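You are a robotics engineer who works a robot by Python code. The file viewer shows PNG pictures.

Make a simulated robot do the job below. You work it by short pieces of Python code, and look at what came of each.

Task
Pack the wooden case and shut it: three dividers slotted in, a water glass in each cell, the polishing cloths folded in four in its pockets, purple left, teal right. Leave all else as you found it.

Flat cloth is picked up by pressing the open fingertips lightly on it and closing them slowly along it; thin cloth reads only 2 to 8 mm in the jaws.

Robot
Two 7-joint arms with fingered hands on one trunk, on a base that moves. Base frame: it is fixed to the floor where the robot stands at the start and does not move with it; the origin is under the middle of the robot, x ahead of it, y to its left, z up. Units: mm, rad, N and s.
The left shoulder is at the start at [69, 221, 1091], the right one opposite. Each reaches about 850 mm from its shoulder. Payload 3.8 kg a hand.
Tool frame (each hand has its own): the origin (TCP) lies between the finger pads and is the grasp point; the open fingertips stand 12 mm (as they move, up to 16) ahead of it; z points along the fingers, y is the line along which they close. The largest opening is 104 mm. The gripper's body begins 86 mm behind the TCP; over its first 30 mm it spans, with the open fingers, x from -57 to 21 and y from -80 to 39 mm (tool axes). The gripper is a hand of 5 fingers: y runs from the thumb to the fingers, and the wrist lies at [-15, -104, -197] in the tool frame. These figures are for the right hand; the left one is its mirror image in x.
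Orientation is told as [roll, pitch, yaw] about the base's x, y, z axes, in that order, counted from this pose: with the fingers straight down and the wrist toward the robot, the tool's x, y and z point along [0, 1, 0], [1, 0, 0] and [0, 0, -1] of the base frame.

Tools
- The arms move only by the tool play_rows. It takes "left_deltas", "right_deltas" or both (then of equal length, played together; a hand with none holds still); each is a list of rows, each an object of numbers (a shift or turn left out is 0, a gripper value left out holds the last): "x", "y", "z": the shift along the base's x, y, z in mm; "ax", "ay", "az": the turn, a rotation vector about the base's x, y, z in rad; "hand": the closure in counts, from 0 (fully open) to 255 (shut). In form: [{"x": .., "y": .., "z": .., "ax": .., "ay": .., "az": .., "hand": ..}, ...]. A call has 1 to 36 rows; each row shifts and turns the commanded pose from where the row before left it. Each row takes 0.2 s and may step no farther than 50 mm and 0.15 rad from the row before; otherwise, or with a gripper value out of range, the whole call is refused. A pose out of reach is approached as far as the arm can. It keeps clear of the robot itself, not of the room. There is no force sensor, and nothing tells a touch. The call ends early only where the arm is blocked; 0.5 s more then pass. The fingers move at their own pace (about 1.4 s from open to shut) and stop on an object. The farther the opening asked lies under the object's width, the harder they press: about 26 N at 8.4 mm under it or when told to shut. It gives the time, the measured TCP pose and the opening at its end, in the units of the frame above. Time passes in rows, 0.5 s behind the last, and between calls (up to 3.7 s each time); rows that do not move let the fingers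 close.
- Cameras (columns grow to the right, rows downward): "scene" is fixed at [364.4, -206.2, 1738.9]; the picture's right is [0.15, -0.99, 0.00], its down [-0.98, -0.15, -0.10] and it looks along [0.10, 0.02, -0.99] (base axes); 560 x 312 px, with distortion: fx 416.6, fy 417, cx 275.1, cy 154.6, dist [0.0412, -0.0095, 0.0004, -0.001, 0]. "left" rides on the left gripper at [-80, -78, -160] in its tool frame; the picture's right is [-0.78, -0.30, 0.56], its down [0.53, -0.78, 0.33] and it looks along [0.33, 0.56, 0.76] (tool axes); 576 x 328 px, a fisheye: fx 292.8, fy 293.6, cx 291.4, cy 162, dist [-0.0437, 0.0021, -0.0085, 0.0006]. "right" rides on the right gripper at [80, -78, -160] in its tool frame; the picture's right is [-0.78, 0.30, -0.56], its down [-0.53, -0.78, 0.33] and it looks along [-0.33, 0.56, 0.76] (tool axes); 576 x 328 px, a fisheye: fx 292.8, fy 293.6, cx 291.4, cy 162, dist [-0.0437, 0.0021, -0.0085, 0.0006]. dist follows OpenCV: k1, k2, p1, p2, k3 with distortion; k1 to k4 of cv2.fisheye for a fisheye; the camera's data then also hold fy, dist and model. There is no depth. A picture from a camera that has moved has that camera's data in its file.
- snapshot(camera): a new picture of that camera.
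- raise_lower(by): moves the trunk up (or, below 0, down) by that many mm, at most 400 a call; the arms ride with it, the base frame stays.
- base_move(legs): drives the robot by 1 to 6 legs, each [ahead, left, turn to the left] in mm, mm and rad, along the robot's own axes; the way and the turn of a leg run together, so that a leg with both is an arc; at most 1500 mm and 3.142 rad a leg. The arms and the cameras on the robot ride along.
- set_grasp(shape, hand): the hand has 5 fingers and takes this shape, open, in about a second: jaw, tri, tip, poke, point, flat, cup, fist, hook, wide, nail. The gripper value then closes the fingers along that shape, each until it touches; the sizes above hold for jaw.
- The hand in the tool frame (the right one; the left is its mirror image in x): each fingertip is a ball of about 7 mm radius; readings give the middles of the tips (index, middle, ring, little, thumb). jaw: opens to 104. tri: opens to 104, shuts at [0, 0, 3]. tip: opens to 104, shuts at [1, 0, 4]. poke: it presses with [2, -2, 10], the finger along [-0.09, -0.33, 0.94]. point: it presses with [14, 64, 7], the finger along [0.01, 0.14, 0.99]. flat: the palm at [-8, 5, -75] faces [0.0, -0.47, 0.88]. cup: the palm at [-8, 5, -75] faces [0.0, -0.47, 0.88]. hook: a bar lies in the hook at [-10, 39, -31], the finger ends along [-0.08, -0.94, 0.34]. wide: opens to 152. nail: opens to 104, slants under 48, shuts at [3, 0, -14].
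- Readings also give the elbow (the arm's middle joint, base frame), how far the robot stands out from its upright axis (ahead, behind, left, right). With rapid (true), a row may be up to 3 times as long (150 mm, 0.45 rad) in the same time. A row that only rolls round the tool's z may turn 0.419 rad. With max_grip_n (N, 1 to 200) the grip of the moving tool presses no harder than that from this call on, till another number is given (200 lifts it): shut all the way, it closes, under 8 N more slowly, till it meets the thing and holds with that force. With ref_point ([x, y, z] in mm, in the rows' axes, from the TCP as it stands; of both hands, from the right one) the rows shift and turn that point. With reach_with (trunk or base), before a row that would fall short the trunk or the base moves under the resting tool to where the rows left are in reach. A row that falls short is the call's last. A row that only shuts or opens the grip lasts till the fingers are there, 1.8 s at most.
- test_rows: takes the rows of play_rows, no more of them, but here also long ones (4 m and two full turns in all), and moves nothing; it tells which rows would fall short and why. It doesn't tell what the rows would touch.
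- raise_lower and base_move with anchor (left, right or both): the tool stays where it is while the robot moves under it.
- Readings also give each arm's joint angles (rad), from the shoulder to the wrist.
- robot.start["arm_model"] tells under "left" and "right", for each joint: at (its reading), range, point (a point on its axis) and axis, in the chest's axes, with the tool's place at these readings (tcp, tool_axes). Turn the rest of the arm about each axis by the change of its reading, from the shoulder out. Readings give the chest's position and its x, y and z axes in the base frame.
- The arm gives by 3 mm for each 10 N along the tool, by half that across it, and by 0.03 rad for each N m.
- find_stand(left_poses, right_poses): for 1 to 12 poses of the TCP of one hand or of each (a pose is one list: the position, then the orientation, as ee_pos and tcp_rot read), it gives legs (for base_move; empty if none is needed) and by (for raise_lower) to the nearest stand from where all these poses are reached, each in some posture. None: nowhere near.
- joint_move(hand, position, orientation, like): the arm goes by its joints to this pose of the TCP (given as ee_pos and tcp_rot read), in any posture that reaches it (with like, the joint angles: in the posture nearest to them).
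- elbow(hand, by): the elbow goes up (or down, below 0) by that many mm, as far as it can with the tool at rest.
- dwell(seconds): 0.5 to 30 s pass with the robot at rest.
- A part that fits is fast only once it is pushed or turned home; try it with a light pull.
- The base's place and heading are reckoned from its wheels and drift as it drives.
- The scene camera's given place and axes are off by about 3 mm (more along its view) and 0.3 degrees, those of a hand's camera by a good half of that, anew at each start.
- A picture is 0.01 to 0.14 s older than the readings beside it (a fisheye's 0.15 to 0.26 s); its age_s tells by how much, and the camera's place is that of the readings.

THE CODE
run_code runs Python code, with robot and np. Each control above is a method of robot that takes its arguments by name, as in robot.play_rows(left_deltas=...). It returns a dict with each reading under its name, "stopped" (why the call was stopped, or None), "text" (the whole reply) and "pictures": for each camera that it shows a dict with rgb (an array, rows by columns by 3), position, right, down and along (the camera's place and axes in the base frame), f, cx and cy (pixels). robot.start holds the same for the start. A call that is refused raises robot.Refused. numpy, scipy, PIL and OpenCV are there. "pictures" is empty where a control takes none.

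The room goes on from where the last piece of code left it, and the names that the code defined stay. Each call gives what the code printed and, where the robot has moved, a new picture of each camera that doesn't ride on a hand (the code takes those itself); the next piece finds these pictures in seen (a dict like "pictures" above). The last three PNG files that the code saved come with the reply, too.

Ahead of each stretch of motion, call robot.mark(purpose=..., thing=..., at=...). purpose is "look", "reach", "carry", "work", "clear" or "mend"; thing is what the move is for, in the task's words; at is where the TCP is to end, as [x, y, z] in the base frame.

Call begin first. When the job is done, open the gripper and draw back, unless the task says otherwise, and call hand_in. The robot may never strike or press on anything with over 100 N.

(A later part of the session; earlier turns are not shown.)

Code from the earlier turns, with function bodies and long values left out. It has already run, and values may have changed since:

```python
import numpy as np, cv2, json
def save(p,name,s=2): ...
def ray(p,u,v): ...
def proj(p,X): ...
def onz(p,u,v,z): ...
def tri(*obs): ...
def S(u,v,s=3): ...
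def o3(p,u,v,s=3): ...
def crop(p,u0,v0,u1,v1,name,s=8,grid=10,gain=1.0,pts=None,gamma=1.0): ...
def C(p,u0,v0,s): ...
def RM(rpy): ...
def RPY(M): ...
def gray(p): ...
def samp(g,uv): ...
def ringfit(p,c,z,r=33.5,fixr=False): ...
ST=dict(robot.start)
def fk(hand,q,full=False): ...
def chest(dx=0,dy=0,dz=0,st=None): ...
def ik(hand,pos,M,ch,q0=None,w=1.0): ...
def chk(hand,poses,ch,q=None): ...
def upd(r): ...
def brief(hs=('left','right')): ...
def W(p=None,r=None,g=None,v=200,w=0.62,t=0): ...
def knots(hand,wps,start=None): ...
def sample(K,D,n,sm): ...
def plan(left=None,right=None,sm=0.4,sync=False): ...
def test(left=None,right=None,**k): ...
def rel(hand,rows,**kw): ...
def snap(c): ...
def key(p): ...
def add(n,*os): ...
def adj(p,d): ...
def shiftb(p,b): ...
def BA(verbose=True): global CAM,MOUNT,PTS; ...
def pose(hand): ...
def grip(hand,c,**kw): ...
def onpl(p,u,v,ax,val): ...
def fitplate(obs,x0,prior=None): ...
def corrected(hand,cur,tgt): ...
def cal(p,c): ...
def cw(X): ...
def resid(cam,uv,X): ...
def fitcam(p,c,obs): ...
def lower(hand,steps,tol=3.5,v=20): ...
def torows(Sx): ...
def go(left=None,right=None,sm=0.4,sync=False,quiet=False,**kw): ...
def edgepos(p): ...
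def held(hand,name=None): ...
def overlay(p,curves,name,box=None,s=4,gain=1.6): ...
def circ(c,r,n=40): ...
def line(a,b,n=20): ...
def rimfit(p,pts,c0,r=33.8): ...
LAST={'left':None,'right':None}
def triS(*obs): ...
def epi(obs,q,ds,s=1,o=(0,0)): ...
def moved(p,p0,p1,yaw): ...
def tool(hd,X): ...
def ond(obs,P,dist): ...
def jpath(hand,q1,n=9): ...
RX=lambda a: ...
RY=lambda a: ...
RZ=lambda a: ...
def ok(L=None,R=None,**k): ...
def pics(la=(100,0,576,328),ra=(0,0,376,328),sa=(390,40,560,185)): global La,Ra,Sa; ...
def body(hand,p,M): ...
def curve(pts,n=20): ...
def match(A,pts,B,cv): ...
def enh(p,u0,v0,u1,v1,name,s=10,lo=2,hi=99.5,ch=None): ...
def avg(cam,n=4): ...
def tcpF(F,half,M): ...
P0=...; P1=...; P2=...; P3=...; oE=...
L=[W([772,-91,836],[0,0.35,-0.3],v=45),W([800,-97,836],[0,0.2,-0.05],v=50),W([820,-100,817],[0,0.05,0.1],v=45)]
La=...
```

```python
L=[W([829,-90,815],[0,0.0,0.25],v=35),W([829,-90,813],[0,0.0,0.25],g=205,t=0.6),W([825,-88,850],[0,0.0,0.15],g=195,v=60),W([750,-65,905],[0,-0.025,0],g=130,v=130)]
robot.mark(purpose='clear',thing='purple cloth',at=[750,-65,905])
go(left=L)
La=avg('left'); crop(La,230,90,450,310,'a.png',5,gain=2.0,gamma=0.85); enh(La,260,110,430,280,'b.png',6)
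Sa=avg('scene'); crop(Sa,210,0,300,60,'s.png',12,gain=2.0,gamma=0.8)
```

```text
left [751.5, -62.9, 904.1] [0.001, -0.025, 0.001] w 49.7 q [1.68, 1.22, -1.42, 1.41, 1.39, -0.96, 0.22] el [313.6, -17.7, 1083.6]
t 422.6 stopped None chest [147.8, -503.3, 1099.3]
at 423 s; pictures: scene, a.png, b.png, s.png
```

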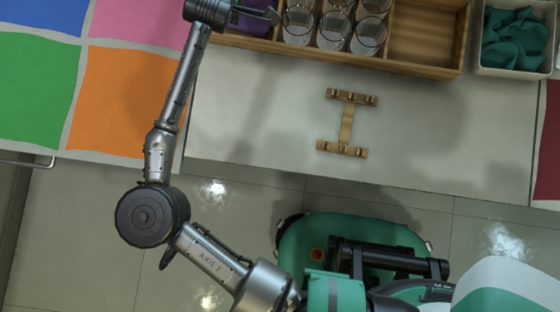

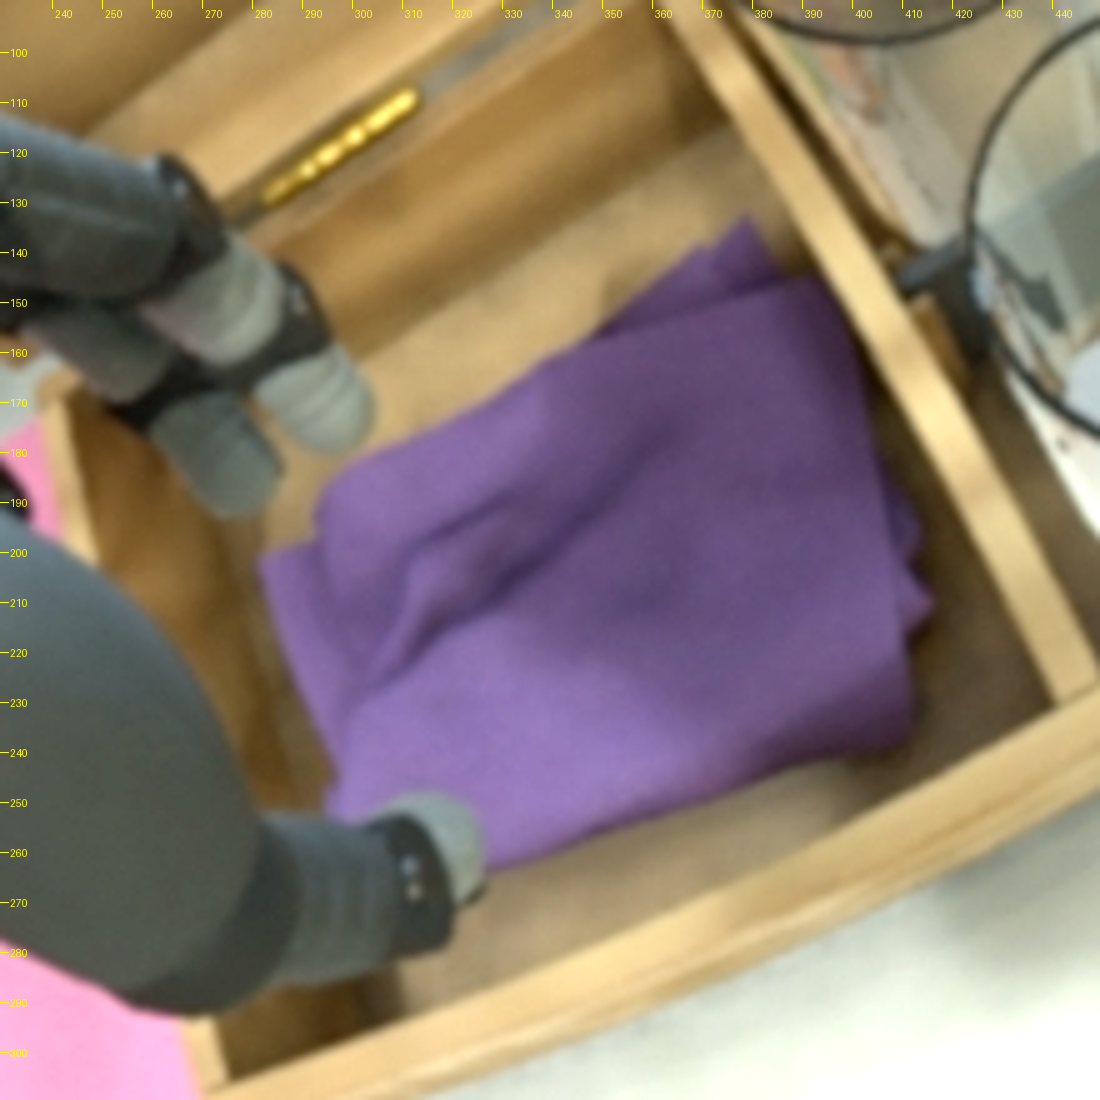

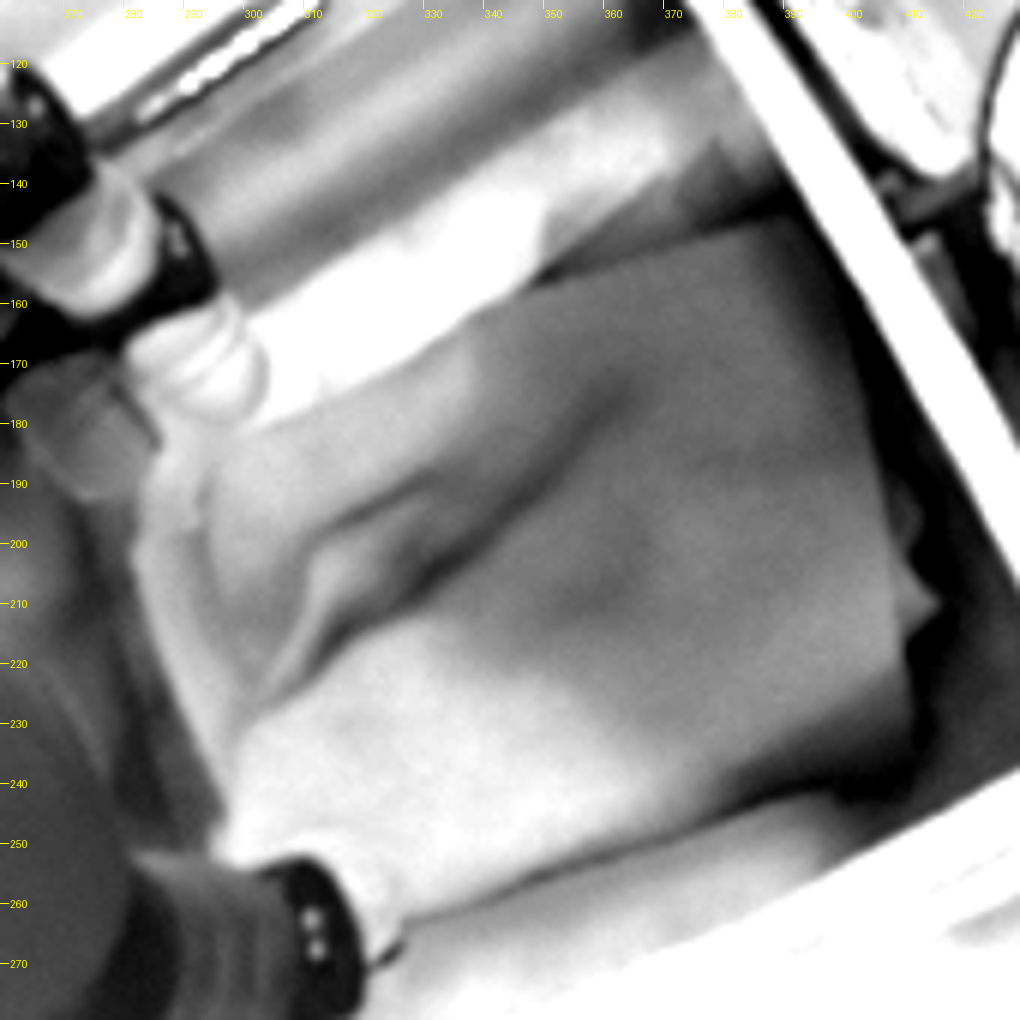

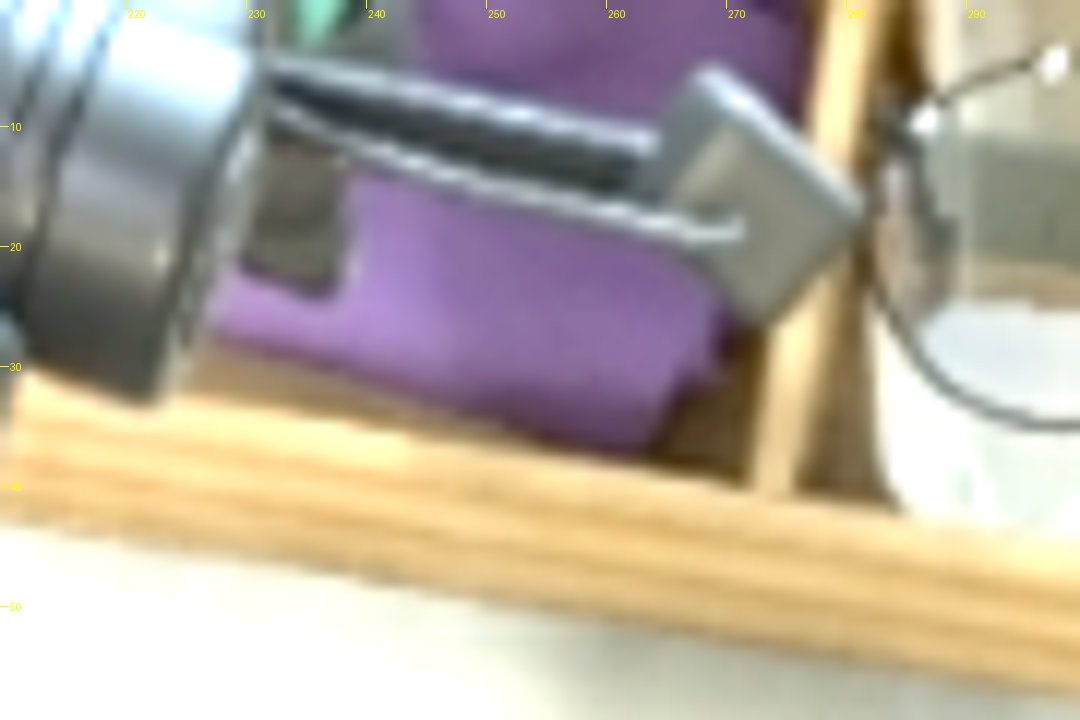

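```python
for nm,p in [('L2c',(379,132)),('L3c',(370,139)),('L4c',(393,145)),('tube',(294,190)),('farL',(281,202)),('sp r',(411,238)),('inner sp',(416,210)),('sp l',(327,263)),('sp m',(380,245))]: print(nm,onz(La,*p,792).round(0),onz(La,*p,808).round(0))
for p in [(364,92),(441,232),(275,306),(242,170)]: print(p,onz(La,*p,838.5).round(1))
Sa=avg('scene'); crop(Sa,190,0,560,110,'s.png',4,gain=1.7,gamma=0.8)
crop(Sa,440,50,490,100,'b.png',14,gain=1.7,gamma=0.8)
Ra=avg('right'); crop(Ra,0,0,376,200,'a.png',3,gain=1.7,gamma=0.8)
```

```text
L2c [ 841. -131.  792.] [ 830. -131.  808.]
L3c [ 840. -118.  792.] [ 829. -120.  808.]
L4c [ 818. -136.  792.] [ 809. -137.  808.]
tube [838. -12. 792.] [828. -20. 808.]
farL [834.   9. 792.] [824.  -0. 808.]
sp r [ 724. -108.  792.] [ 721. -110.  808.]
inner sp [ 746. -124.  792.] [ 741. -125.  808.]
sp l [742. -20. 792.] [738. -28. 808.]
sp m [733. -78. 792.] [730. -82. 808.]
(364, 92) [ 859.1 -141.9  838.5]
(441, 232) [ 706.9 -136.8  838.5]
(275, 306) [711.8  23.4 838.5]
(242, 170) [870.2  19.7 838.5]
at 423 s; pictures: s.png, b.png, a.png
```

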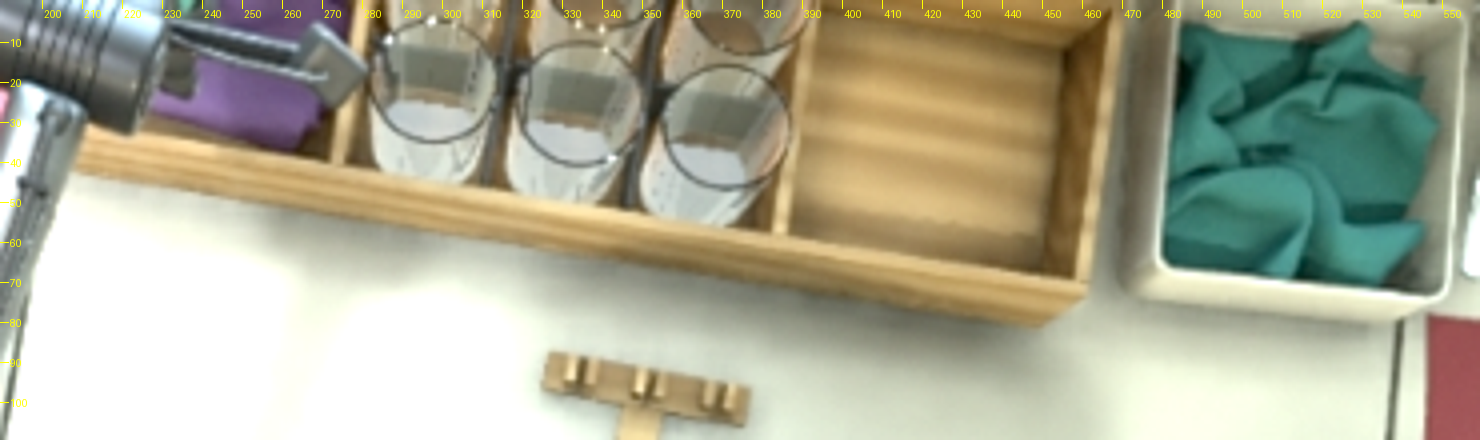

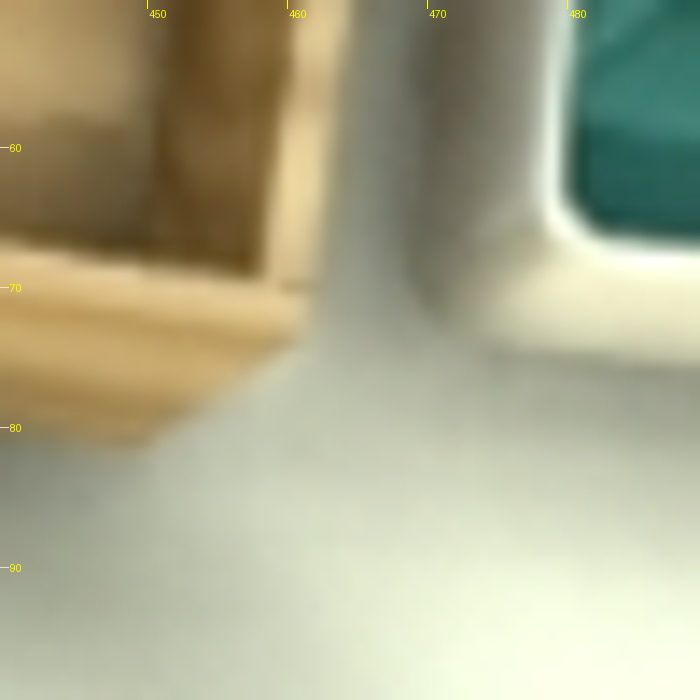

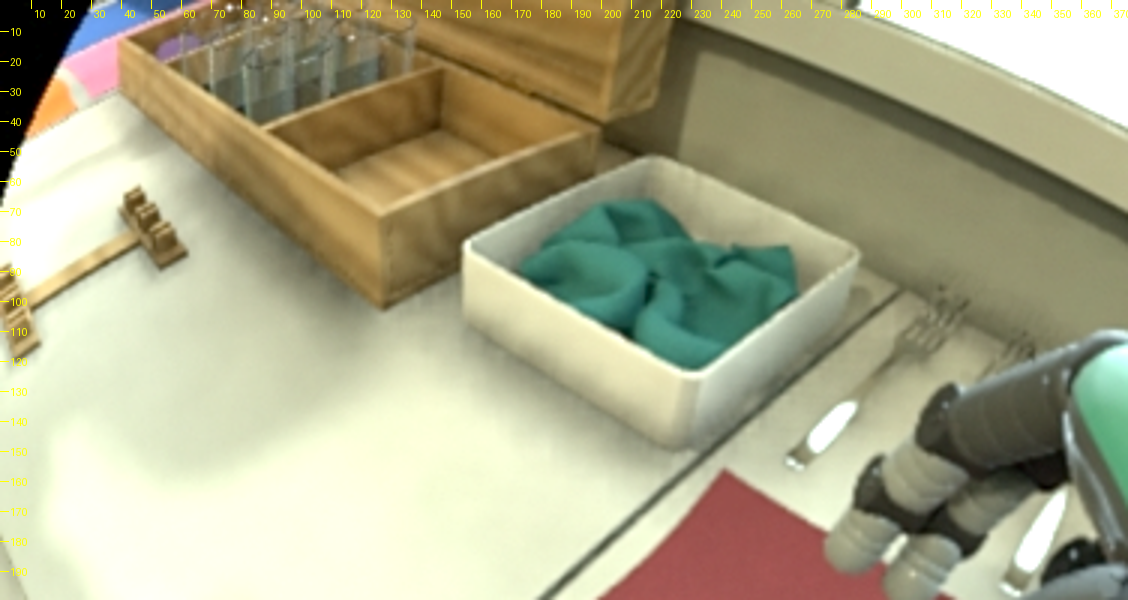

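```python
R0=Ra
L=[W([660,-130,950],[-0.3,-0.1,0],g=150,v=200),W([600,-350,960],[-1.1,-0.1,0],g=170,v=220)]
R=[W([680,-800,950],[0.2,-0.1,0.1],g=160,v=150),W([765,-715,915],[0,0,0],g=150,v=120)]
if ok(L,R):
    robot.mark(purpose='reach',thing='teal cloth',at=[765,-715,915])
    go(left=L,right=R)
    La=avg('left'); Ra=avg('right'); Sa=avg('scene')
    crop(Ra,130,80,380,328,'b.png',5,gain=1.9,gamma=0.8)
    crop(R0,160,50,290,135,'s.png',9,gain=1.9,gamma=0.8)
    crop(La,100,0,576,328,'a.png',3,gain=1.7,gamma=0.8)
```

```text
Traceback (most recent call last):
  File "code7", line 36, in plan
    KD={hd:knots(hd,w) for hd,w in (('left',left),('right',right)) if w}
           ~~~~~^^^^^^
  File "code7", line 13, in knots
    p,M=start or pose(hand); K=[(p,M,GR[hand])]; D=[]
                 ~~~~^^^^^^
  File "code13", line 4, in pose
    p,M=np.array(ST[hand+'_ee_pos'],float),RM(ST[hand+'_tcp_rot'])
                                           ~~^^^^^^^^^^^^^^^^^^^^^
  File "code5", line 6, in RM
    def RM(rpy): return Rot.from_euler('xyz',rpy).as_matrix()@R0
                        ~~~~~~~~~~~~~~~~~~~~~~~~~~~~~~~~~~~~~^~~
ValueError: matmul: Input operand 1 does not have enough dimensions (has 0, gufunc core with signature (n?,k),(k,m?)->(n?,m?) requires 1)
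at 423 s; pictures: none, as the robot has not moved
```

```python
Rprev=R0
R0=np.array([[0,1,0],[1,0,0],[0,0,-1]],float)
import types
used=set()
for k,f in list(globals().items()):
    if isinstance(f,types.FunctionType) and f.__code__.co_filename.startswith('code'):
        used|={n for n in f.__code__.co_names if n in globals() and not isinstance(globals()[n],(types.FunctionType,types.ModuleType))}
print({n:type(globals()[n]).__name__ for n in used})
print(RM([0,0,0]),RPY(RM([0.1,0.2,0.3])))
L=[W([660,-130,950],[-0.3,-0.1,0],g=150,v=200),W([600,-350,960],[-1.1,-0.1,0],g=170,v=220)]
R=[W([680,-800,950],[0.2,-0.1,0.1],g=160,v=150),W([765,-715,915],[0,0,0],g=150,v=120)]
if ok(L,R):
    robot.mark(purpose='reach',thing='teal cloth',at=[765,-715,915])
    go(left=L,right=R)
    La=avg('left'); Ra=avg('right'); Sa=avg('scene')
    crop(Ra,130,80,380,328,'b.png',5,gain=1.9,gamma=0.8)
    crop(Rprev,160,50,290,135,'s.png',9,gain=1.9,gamma=0.8)
    crop(La,100,0,576,328,'a.png',3,gain=1.7,gamma=0.8)
```

```text
{'MOUNT': 'dict', 'x': 'ndarray', 'AM': 'dict', 'PIC': 'dict', 'LAST': 'dict', 'PTS': 'dict', 'c_': 'ndarray', 'robot': 'Robot', 'R0': 'ndarray', 'CC': 'ndarray', 'ST': 'dict', 'GR': 'dict', 'Rot': 'type', 'Sa': 'dict', 'Slerp': 'type', 'ch': 'tuple', 'CAM': 'dict', 'Ra': 'dict', 'OBS': 'dict', 'CURSTAND': 'int', 'La': 'dict', 'DR': 'ndarray', 'CY': 'float', 'T': 'dict'}
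[[ 0.  1.  0.]
 [ 1.  0.  0.]
 [ 0.  0. -1.]] [0.1 0.2 0.3]
left [598.7, -352.3, 959.8] [-1.101, -0.097, -0.002] w 36.1 q [1.44, 1.56, -1.45, 2.23, 2.29, -0.22, 0.3] el [219.1, 7.7, 1081.7]
right [765.5, -716.3, 914.4] [0.003, 0.003, -0.003] w 43.2 q [-0.74, 2.44, 0.77, 1.61, 1.5, -0.76, 0.95] el [396.1, -895.8, 1209.8]
t 425.5 stopped None chest [147.7, -503.2, 1099.3]
at 426 s; pictures: scene, b.png, s.png, a.png
```

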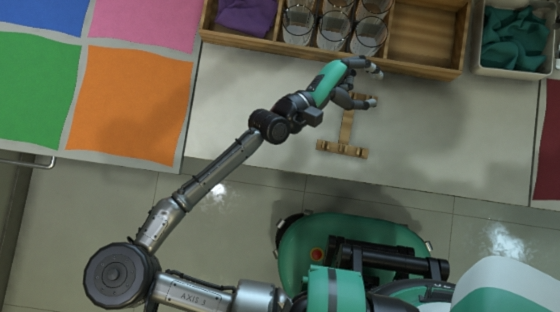

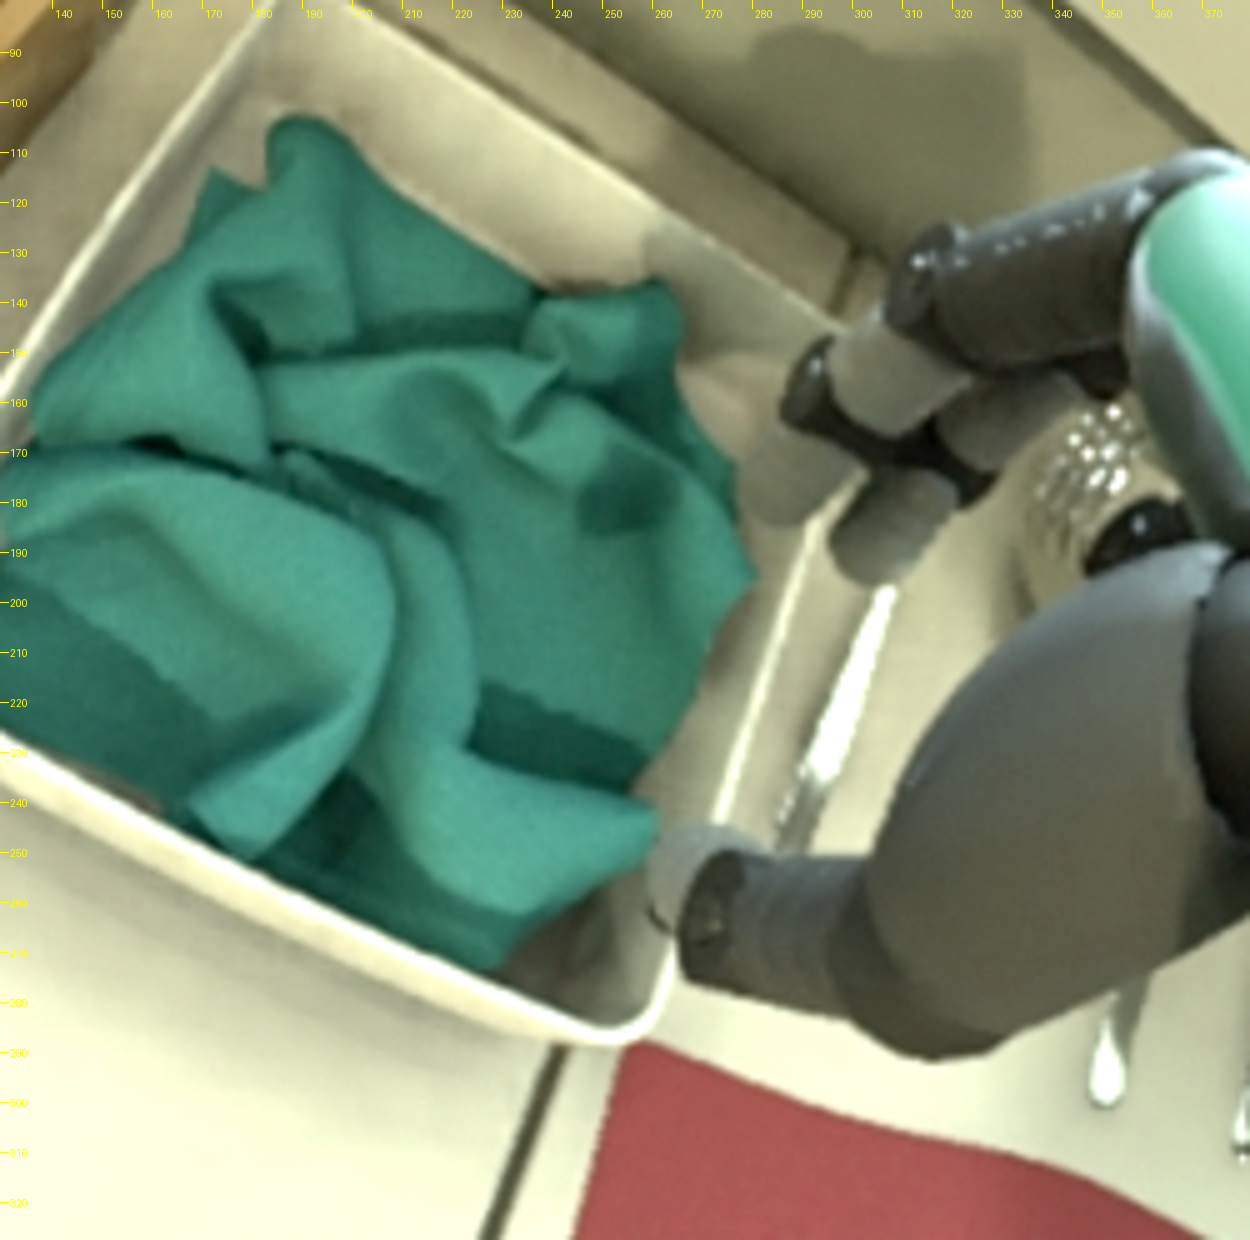

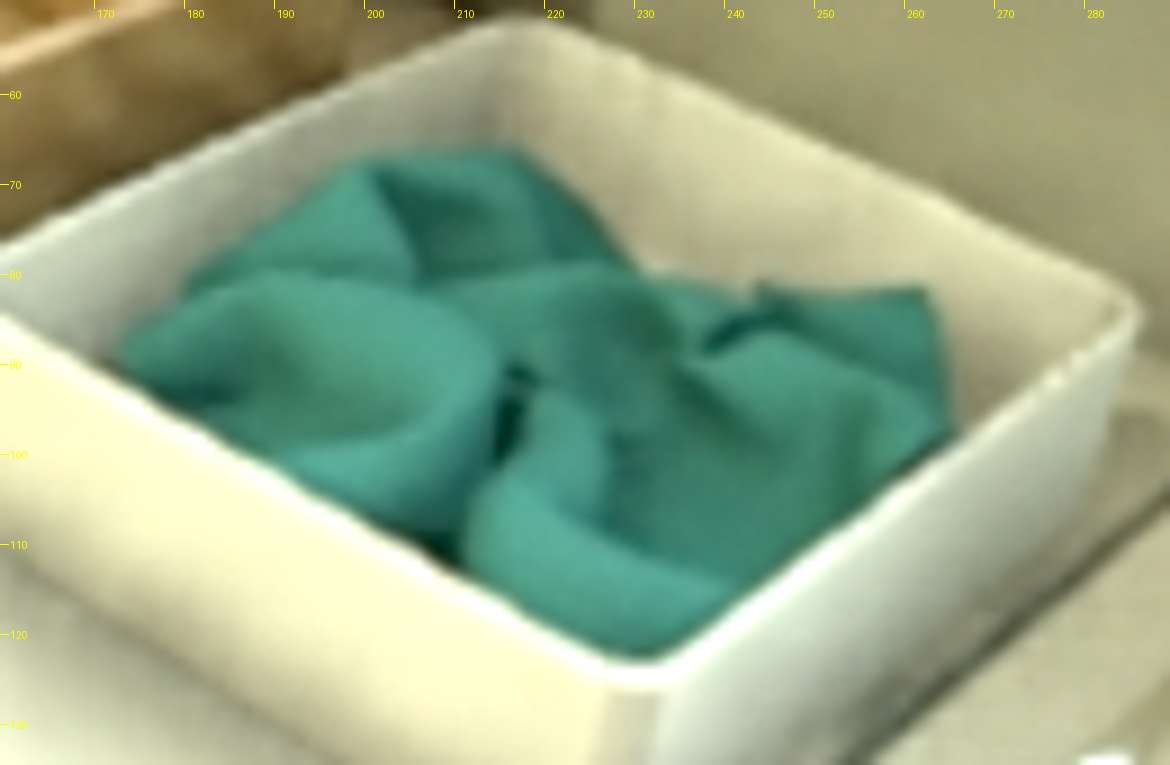

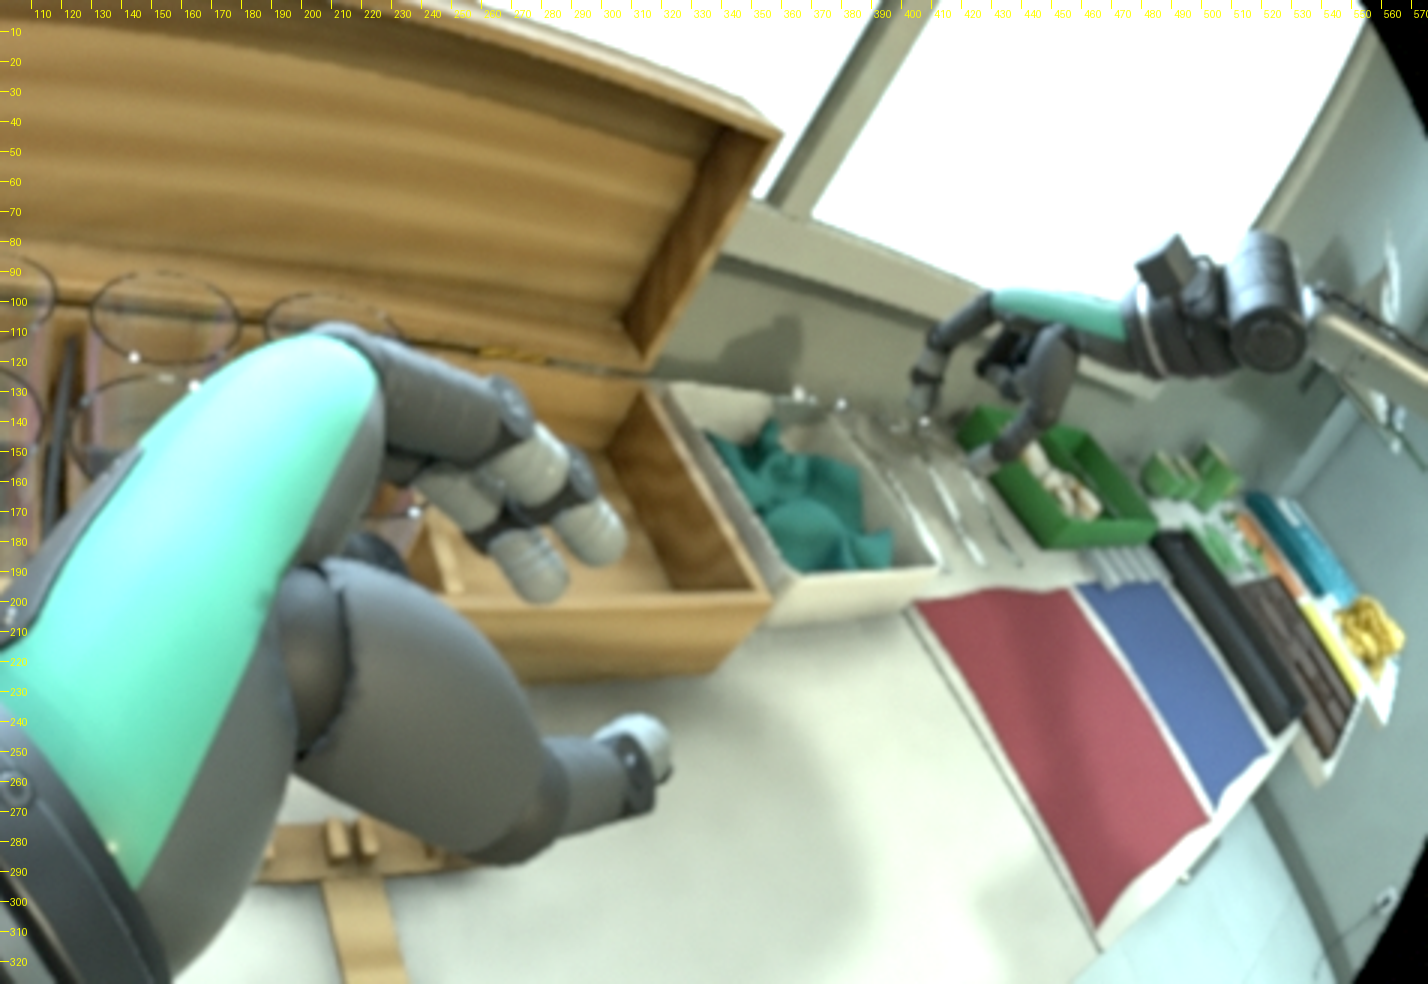

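```python
crop(Sa,474,0,560,75,'s.png',13,gain=2.0,gamma=0.8)
isteal=lambda a:(a[...,1]>a[...,0]*1.3)
enh(Ra,105,95,290,285,'b.png',6,ch=isteal)
crop(La,325,130,415,200,'a.png',12,gain=1.8,gamma=0.8)
print('RF tip',triS((Ra,261,243),(Sa,545.5,56)))
print('R tip',triS((Ra,280,195),(Sa,549,31)))
print('RB tip',triS((Ra,277,172),(Sa,545,19)))
print('B tip',triS((Ra,262,136),(Sa,530,6),(Rprev,262,82)))
print('BL tip', onz(Ra,172,114,785).round(0), onz(Ra,172,114,800).round(0))
print('BL hump',triS((Ra,190,103),(Rprev,216,66)))
print('F tip',onz(Ra,180,251,815).round(0))
for p in [(252,288),(186,76),(130,225),(298,146)]: print('rim',onz(Ra,*p,846).round(0))
```

```text
RF tip (array([ 779.4, -760.6,  791.7]), [0.3, 0.3])
R tip (array([ 831.2, -752.4,  811. ]), [1.5, 1.5])
RB tip (array([ 855.7, -739.6,  811.7]), [0.2, 0.2])
B tip (array([ 884.6, -705.8,  810.4]), [1.3, 1.8, 0.6])
BL tip [ 859. -605.  785.] [ 851. -606.  800.]
BL hump (array([ 865.7, -615.3,  810.8]), [2.4, 2.4])
F tip [ 727. -680.  815.]
rim [ 721. -744.  846.]
rim [ 868. -599.  846.]
rim [ 721. -630.  846.]
rim [ 876. -737.  846.]
at 426 s; pictures: s.png, b.png, a.png
```

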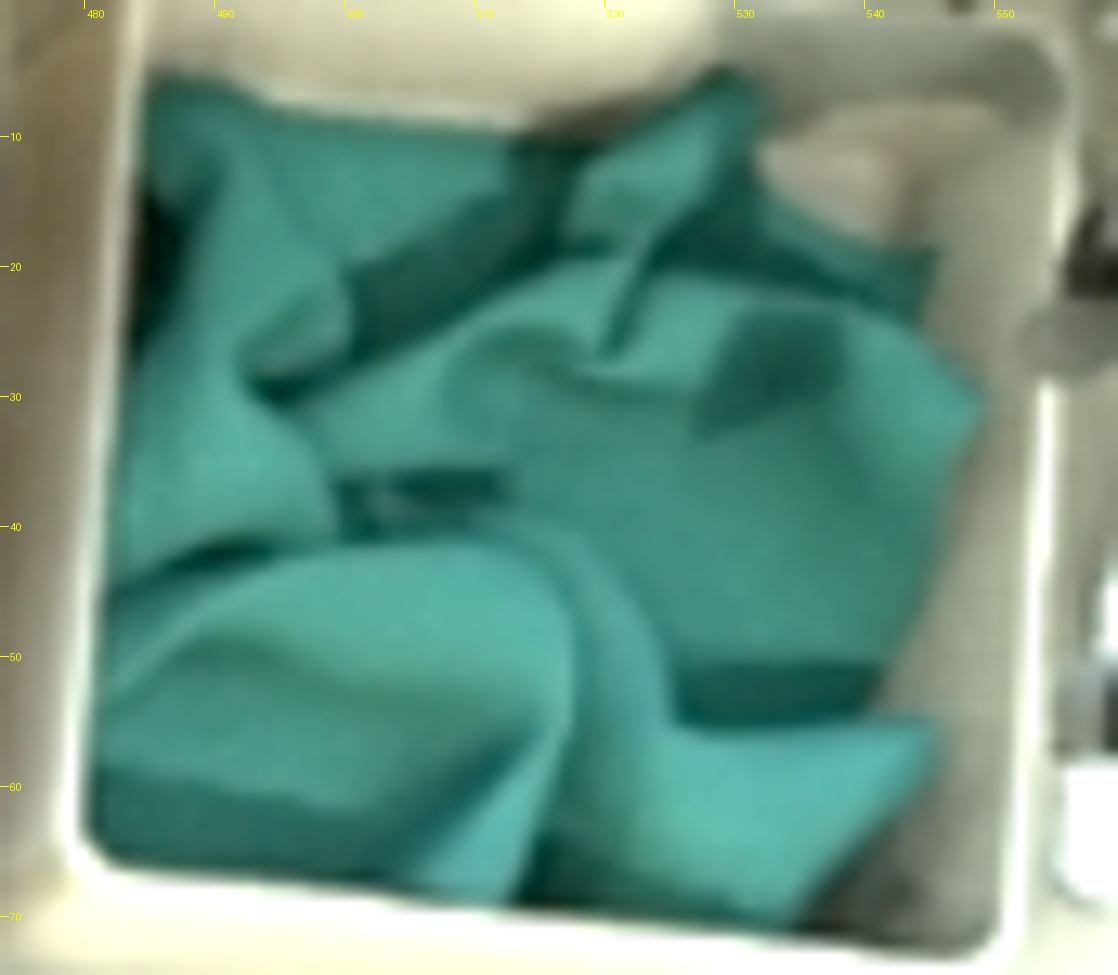

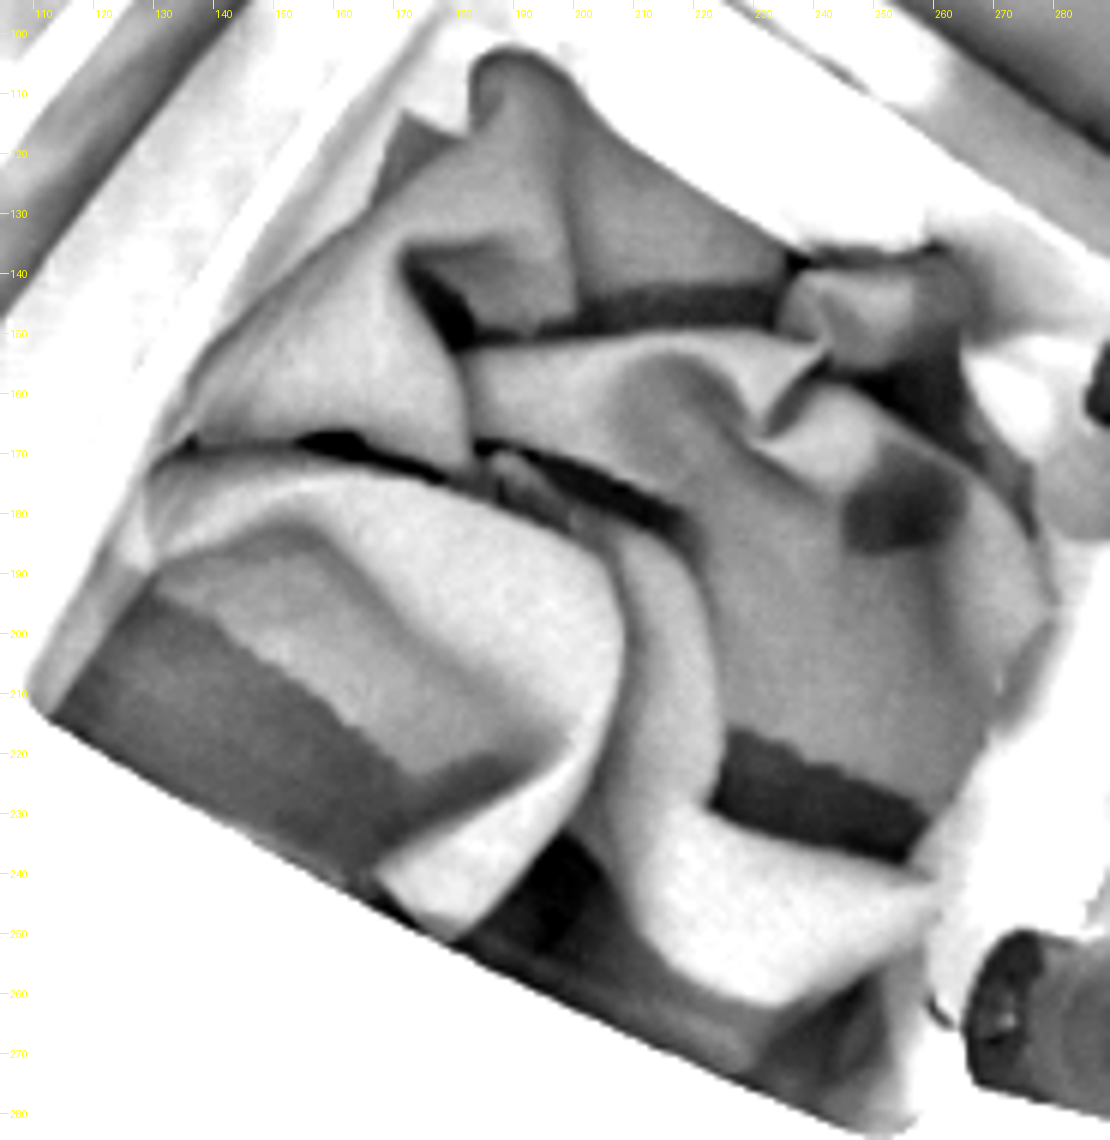

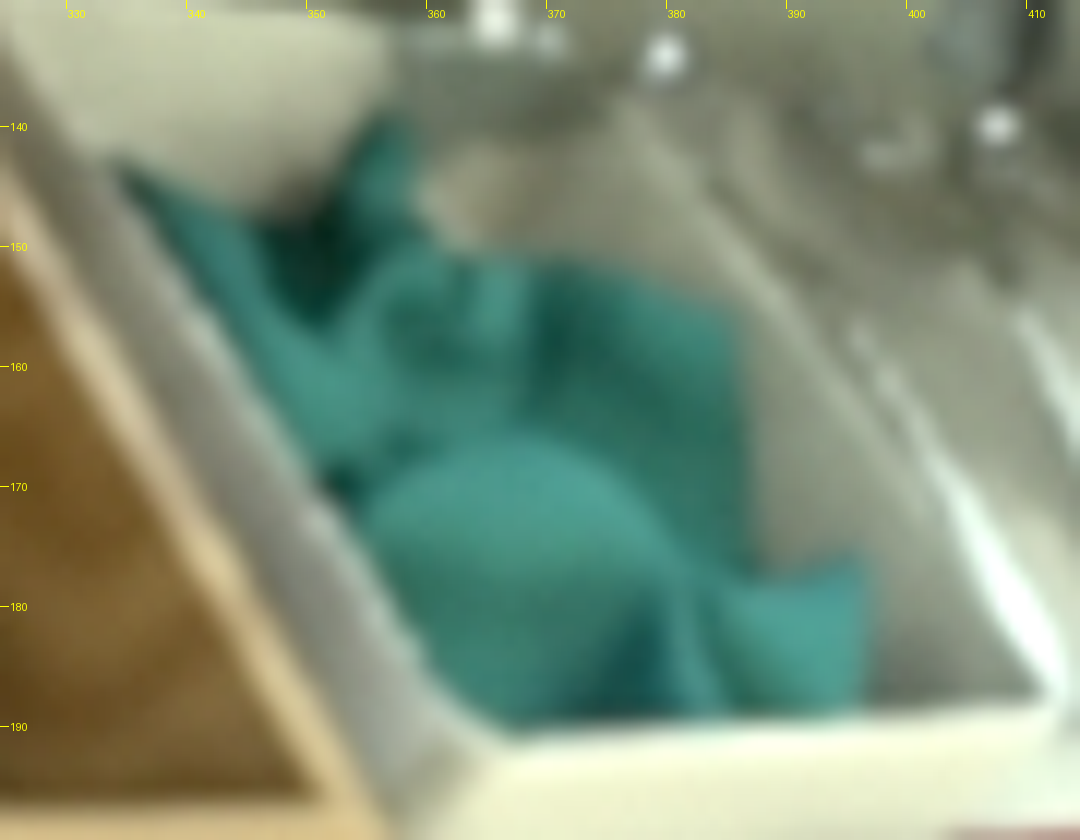

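```python
sc=curve([(523,52),(526,56),(533,56),(540,55.2),(545,55)])
E=match(Ra,[(224,230),(232,234),(242,237),(252,239)],Sa,sc)
print('ridge L cam',triS((La,396.5,175),(Sa,545.5,55.5)),triS((La,388,178.5),(Sa,536,56)))
print('near foot',triS((Ra,236,262),(Sa,535,68)))
oT=[-0.25,0,0]
R=[W([773,-733,850],oT,g=150,v=110),W([773,-733,799],oT,g=150,v=60)]
R2=[W([770,-715,950],[-0.1,0,0],g=255,v=150),W([700,-700,1100],[0.2,-0.2,0],v=150),W([610,-700,1150],[0.5,-0.3,0],v=150)]
print(ok(None,R),ok(None,R+R2),body('right',[773,-733,799],RM(oT)))
print(robot.test_rows(right_deltas=torows(plan(None,R+R2)['right']))['text'])
```

```text
(224, 230) [ 772. -715.  796.] 0.2 [526.  56.]
(232, 234) [ 770. -722.  803.] 0.0 [531.  56.]
(242, 237) [ 772. -733.  804.] 0.0 [536.  56.]
(252, 239) [ 777. -746.  798.] 0.0 [541.  55.]
ridge L cam (array([ 767.4, -741.6,  823.7]), [1.2, 1.2]) (array([ 770.6, -729.8,  808.6]), [1.7, 1.7])
near foot (array([ 748.5, -742.1,  789.1]), [0.5, 0.5])
True True {'cam': [695.0, -616.0, 934.0], 'wrist': [669.0, -699.0, 994.0], 'kn1': [815.0, -701.0, 863.0], 'kn2': [808.0, -766.0, 890.0], 'lit': [768.0, -763.0, 863.0], 'th': [713.0, -696.0, 882.0]}
every row is in reach
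right fingertips at the last pose, as now bent (base frame): [[637.0, -690.0, 1159.0], [640.0, -706.0, 1151.0], [592.0, -748.0, 1183.0], [591.0, -761.0, 1183.0], [583.0, -698.0, 1139.0]]
at 426 s; pictures: scene
```

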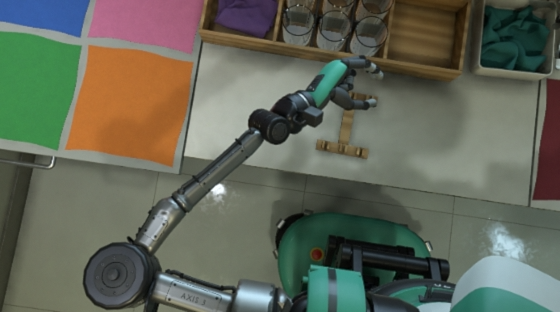

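```python
oT=[-0.25,0.2,0]
R=[W([771,-727,855],oT,g=163,v=110),W([771,-729,807],oT,g=163,v=60)]
if ok(None,R):
    robot.mark(purpose='reach',thing='teal cloth',at=[771,-729,807])
    go(right=R)
    Ra=avg('right',2); crop(Ra,170,130,350,310,'b.png',5,gain=1.9,gamma=0.8)
    rel('right',[{'hand':c} for c in (186,209,232,255)]+[{},{}],max_grip_n=15)
    Ra=avg('right',2); crop(Ra,170,130,350,310,'a.png',5,gain=1.9,gamma=0.8)
```

```text
right [768.8, -729.4, 808.3] [-0.247, 0.201, 0.001] w 37.1 q [-1.16, 2.56, 1.04, 1.33, 1.34, -1.02, 0.78] el [443.8, -864.8, 1127.5]
t 427.8 stopped None chest [148.0, -503.1, 1099.0]
right [768.8, -729.5, 808.5] [-0.247, 0.201, 0.001] w 8.3 q [-1.16, 2.56, 1.04, 1.33, 1.34, -1.02, 0.78] el [443.8, -864.8, 1127.5]
t 429.7 stopped None chest [148.0, -503.1, 1099.0]
at 430 s; pictures: scene, b.png, a.png
```

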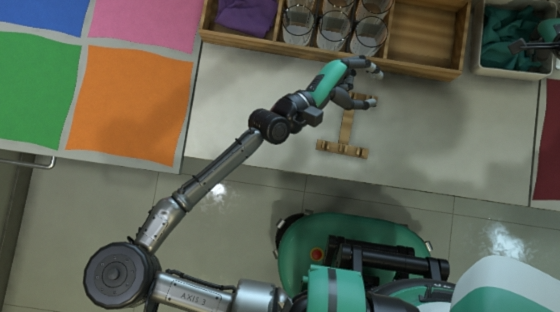

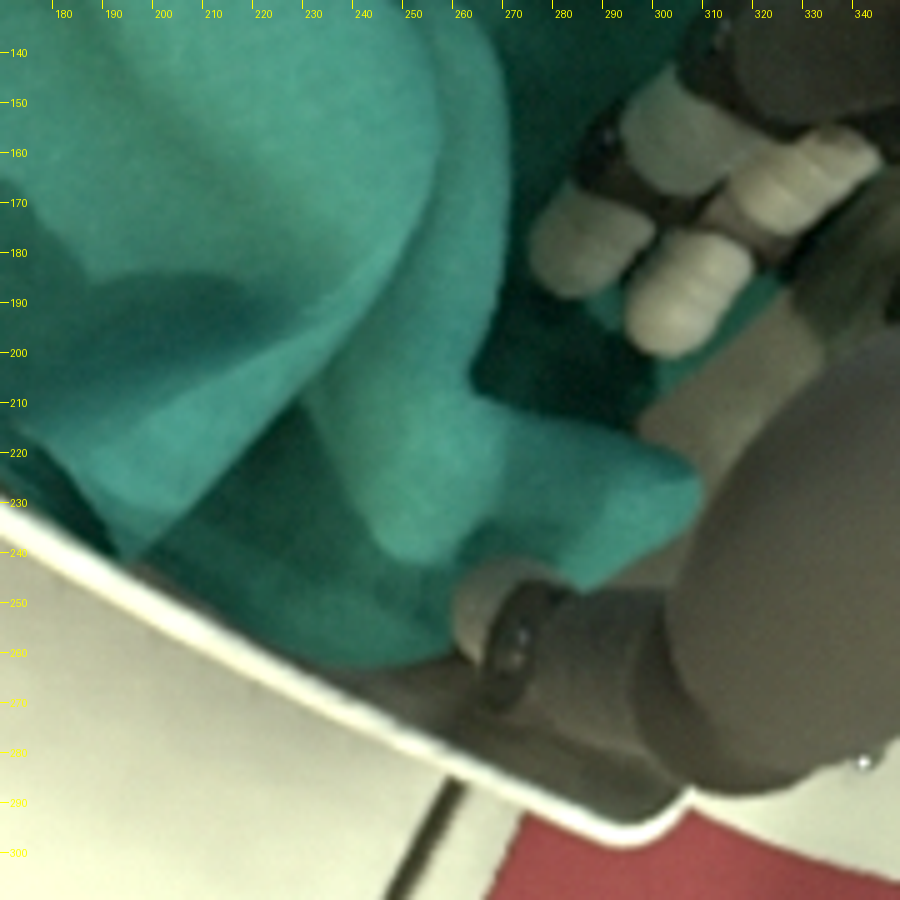

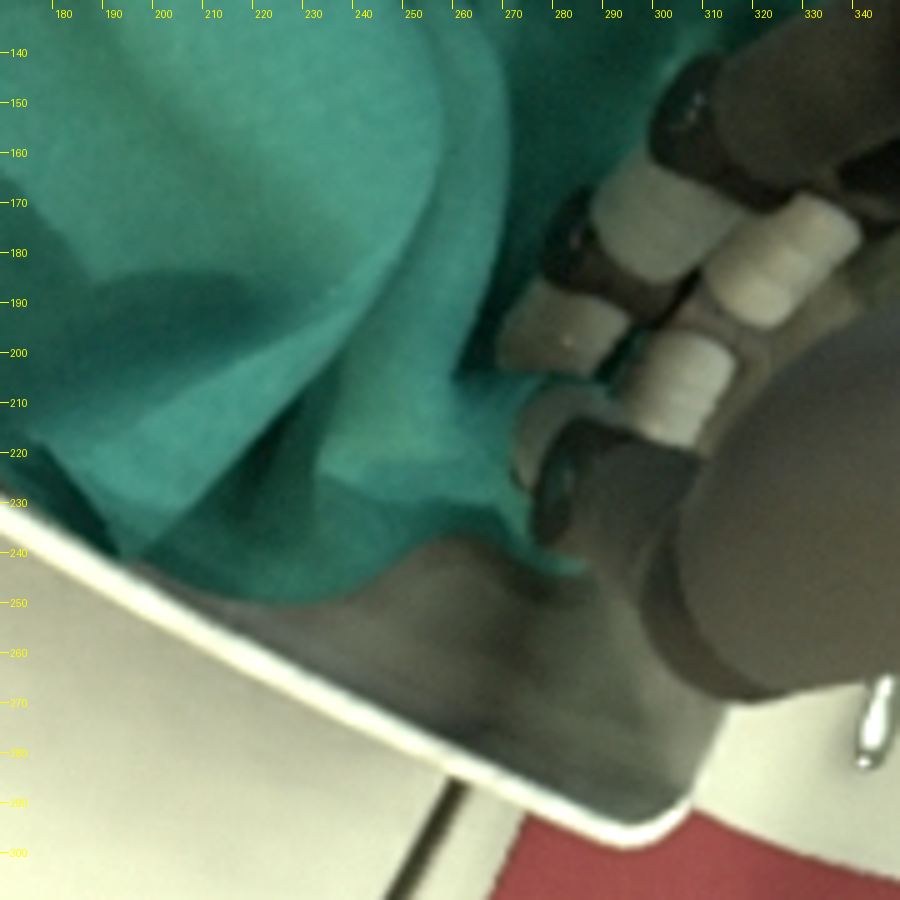

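```python
LAST['right']=None
R=[W([772,-705,950],[-0.1,0.1,0],v=160),W([745,-695,1130],[0.1,-0.1,0],v=170),W([620,-690,1160],[0.3,-0.2,0],v=140)]
if ok(None,R):
    robot.mark(purpose='carry',thing='teal cloth',at=[620,-690,1160])
    go(right=R)
    La=avg('left',2); Ra=avg('right',2); Sa=avg('scene',2)
    crop(La,300,0,576,328,'a.png',4,gain=1.7,gamma=0.8)
    crop(Ra,130,100,380,328,'b.png',4,gain=1.9,gamma=0.8)
    crop(Sa,430,30,560,150,'s.png',8,gain=1.8,gamma=0.8)
```

```text
right [619.8, -687.6, 1160.9] [0.296, -0.197, -0.003] w 3.8 q [-0.54, 1.94, 1.39, 2.05, 1.62, -1.22, 1.0] el [283.3, -984.9, 1183.3]
t 434.2 stopped None chest [148.0, -503.1, 1098.8]
at 435 s; pictures: scene, a.png, b.png, s.png
```

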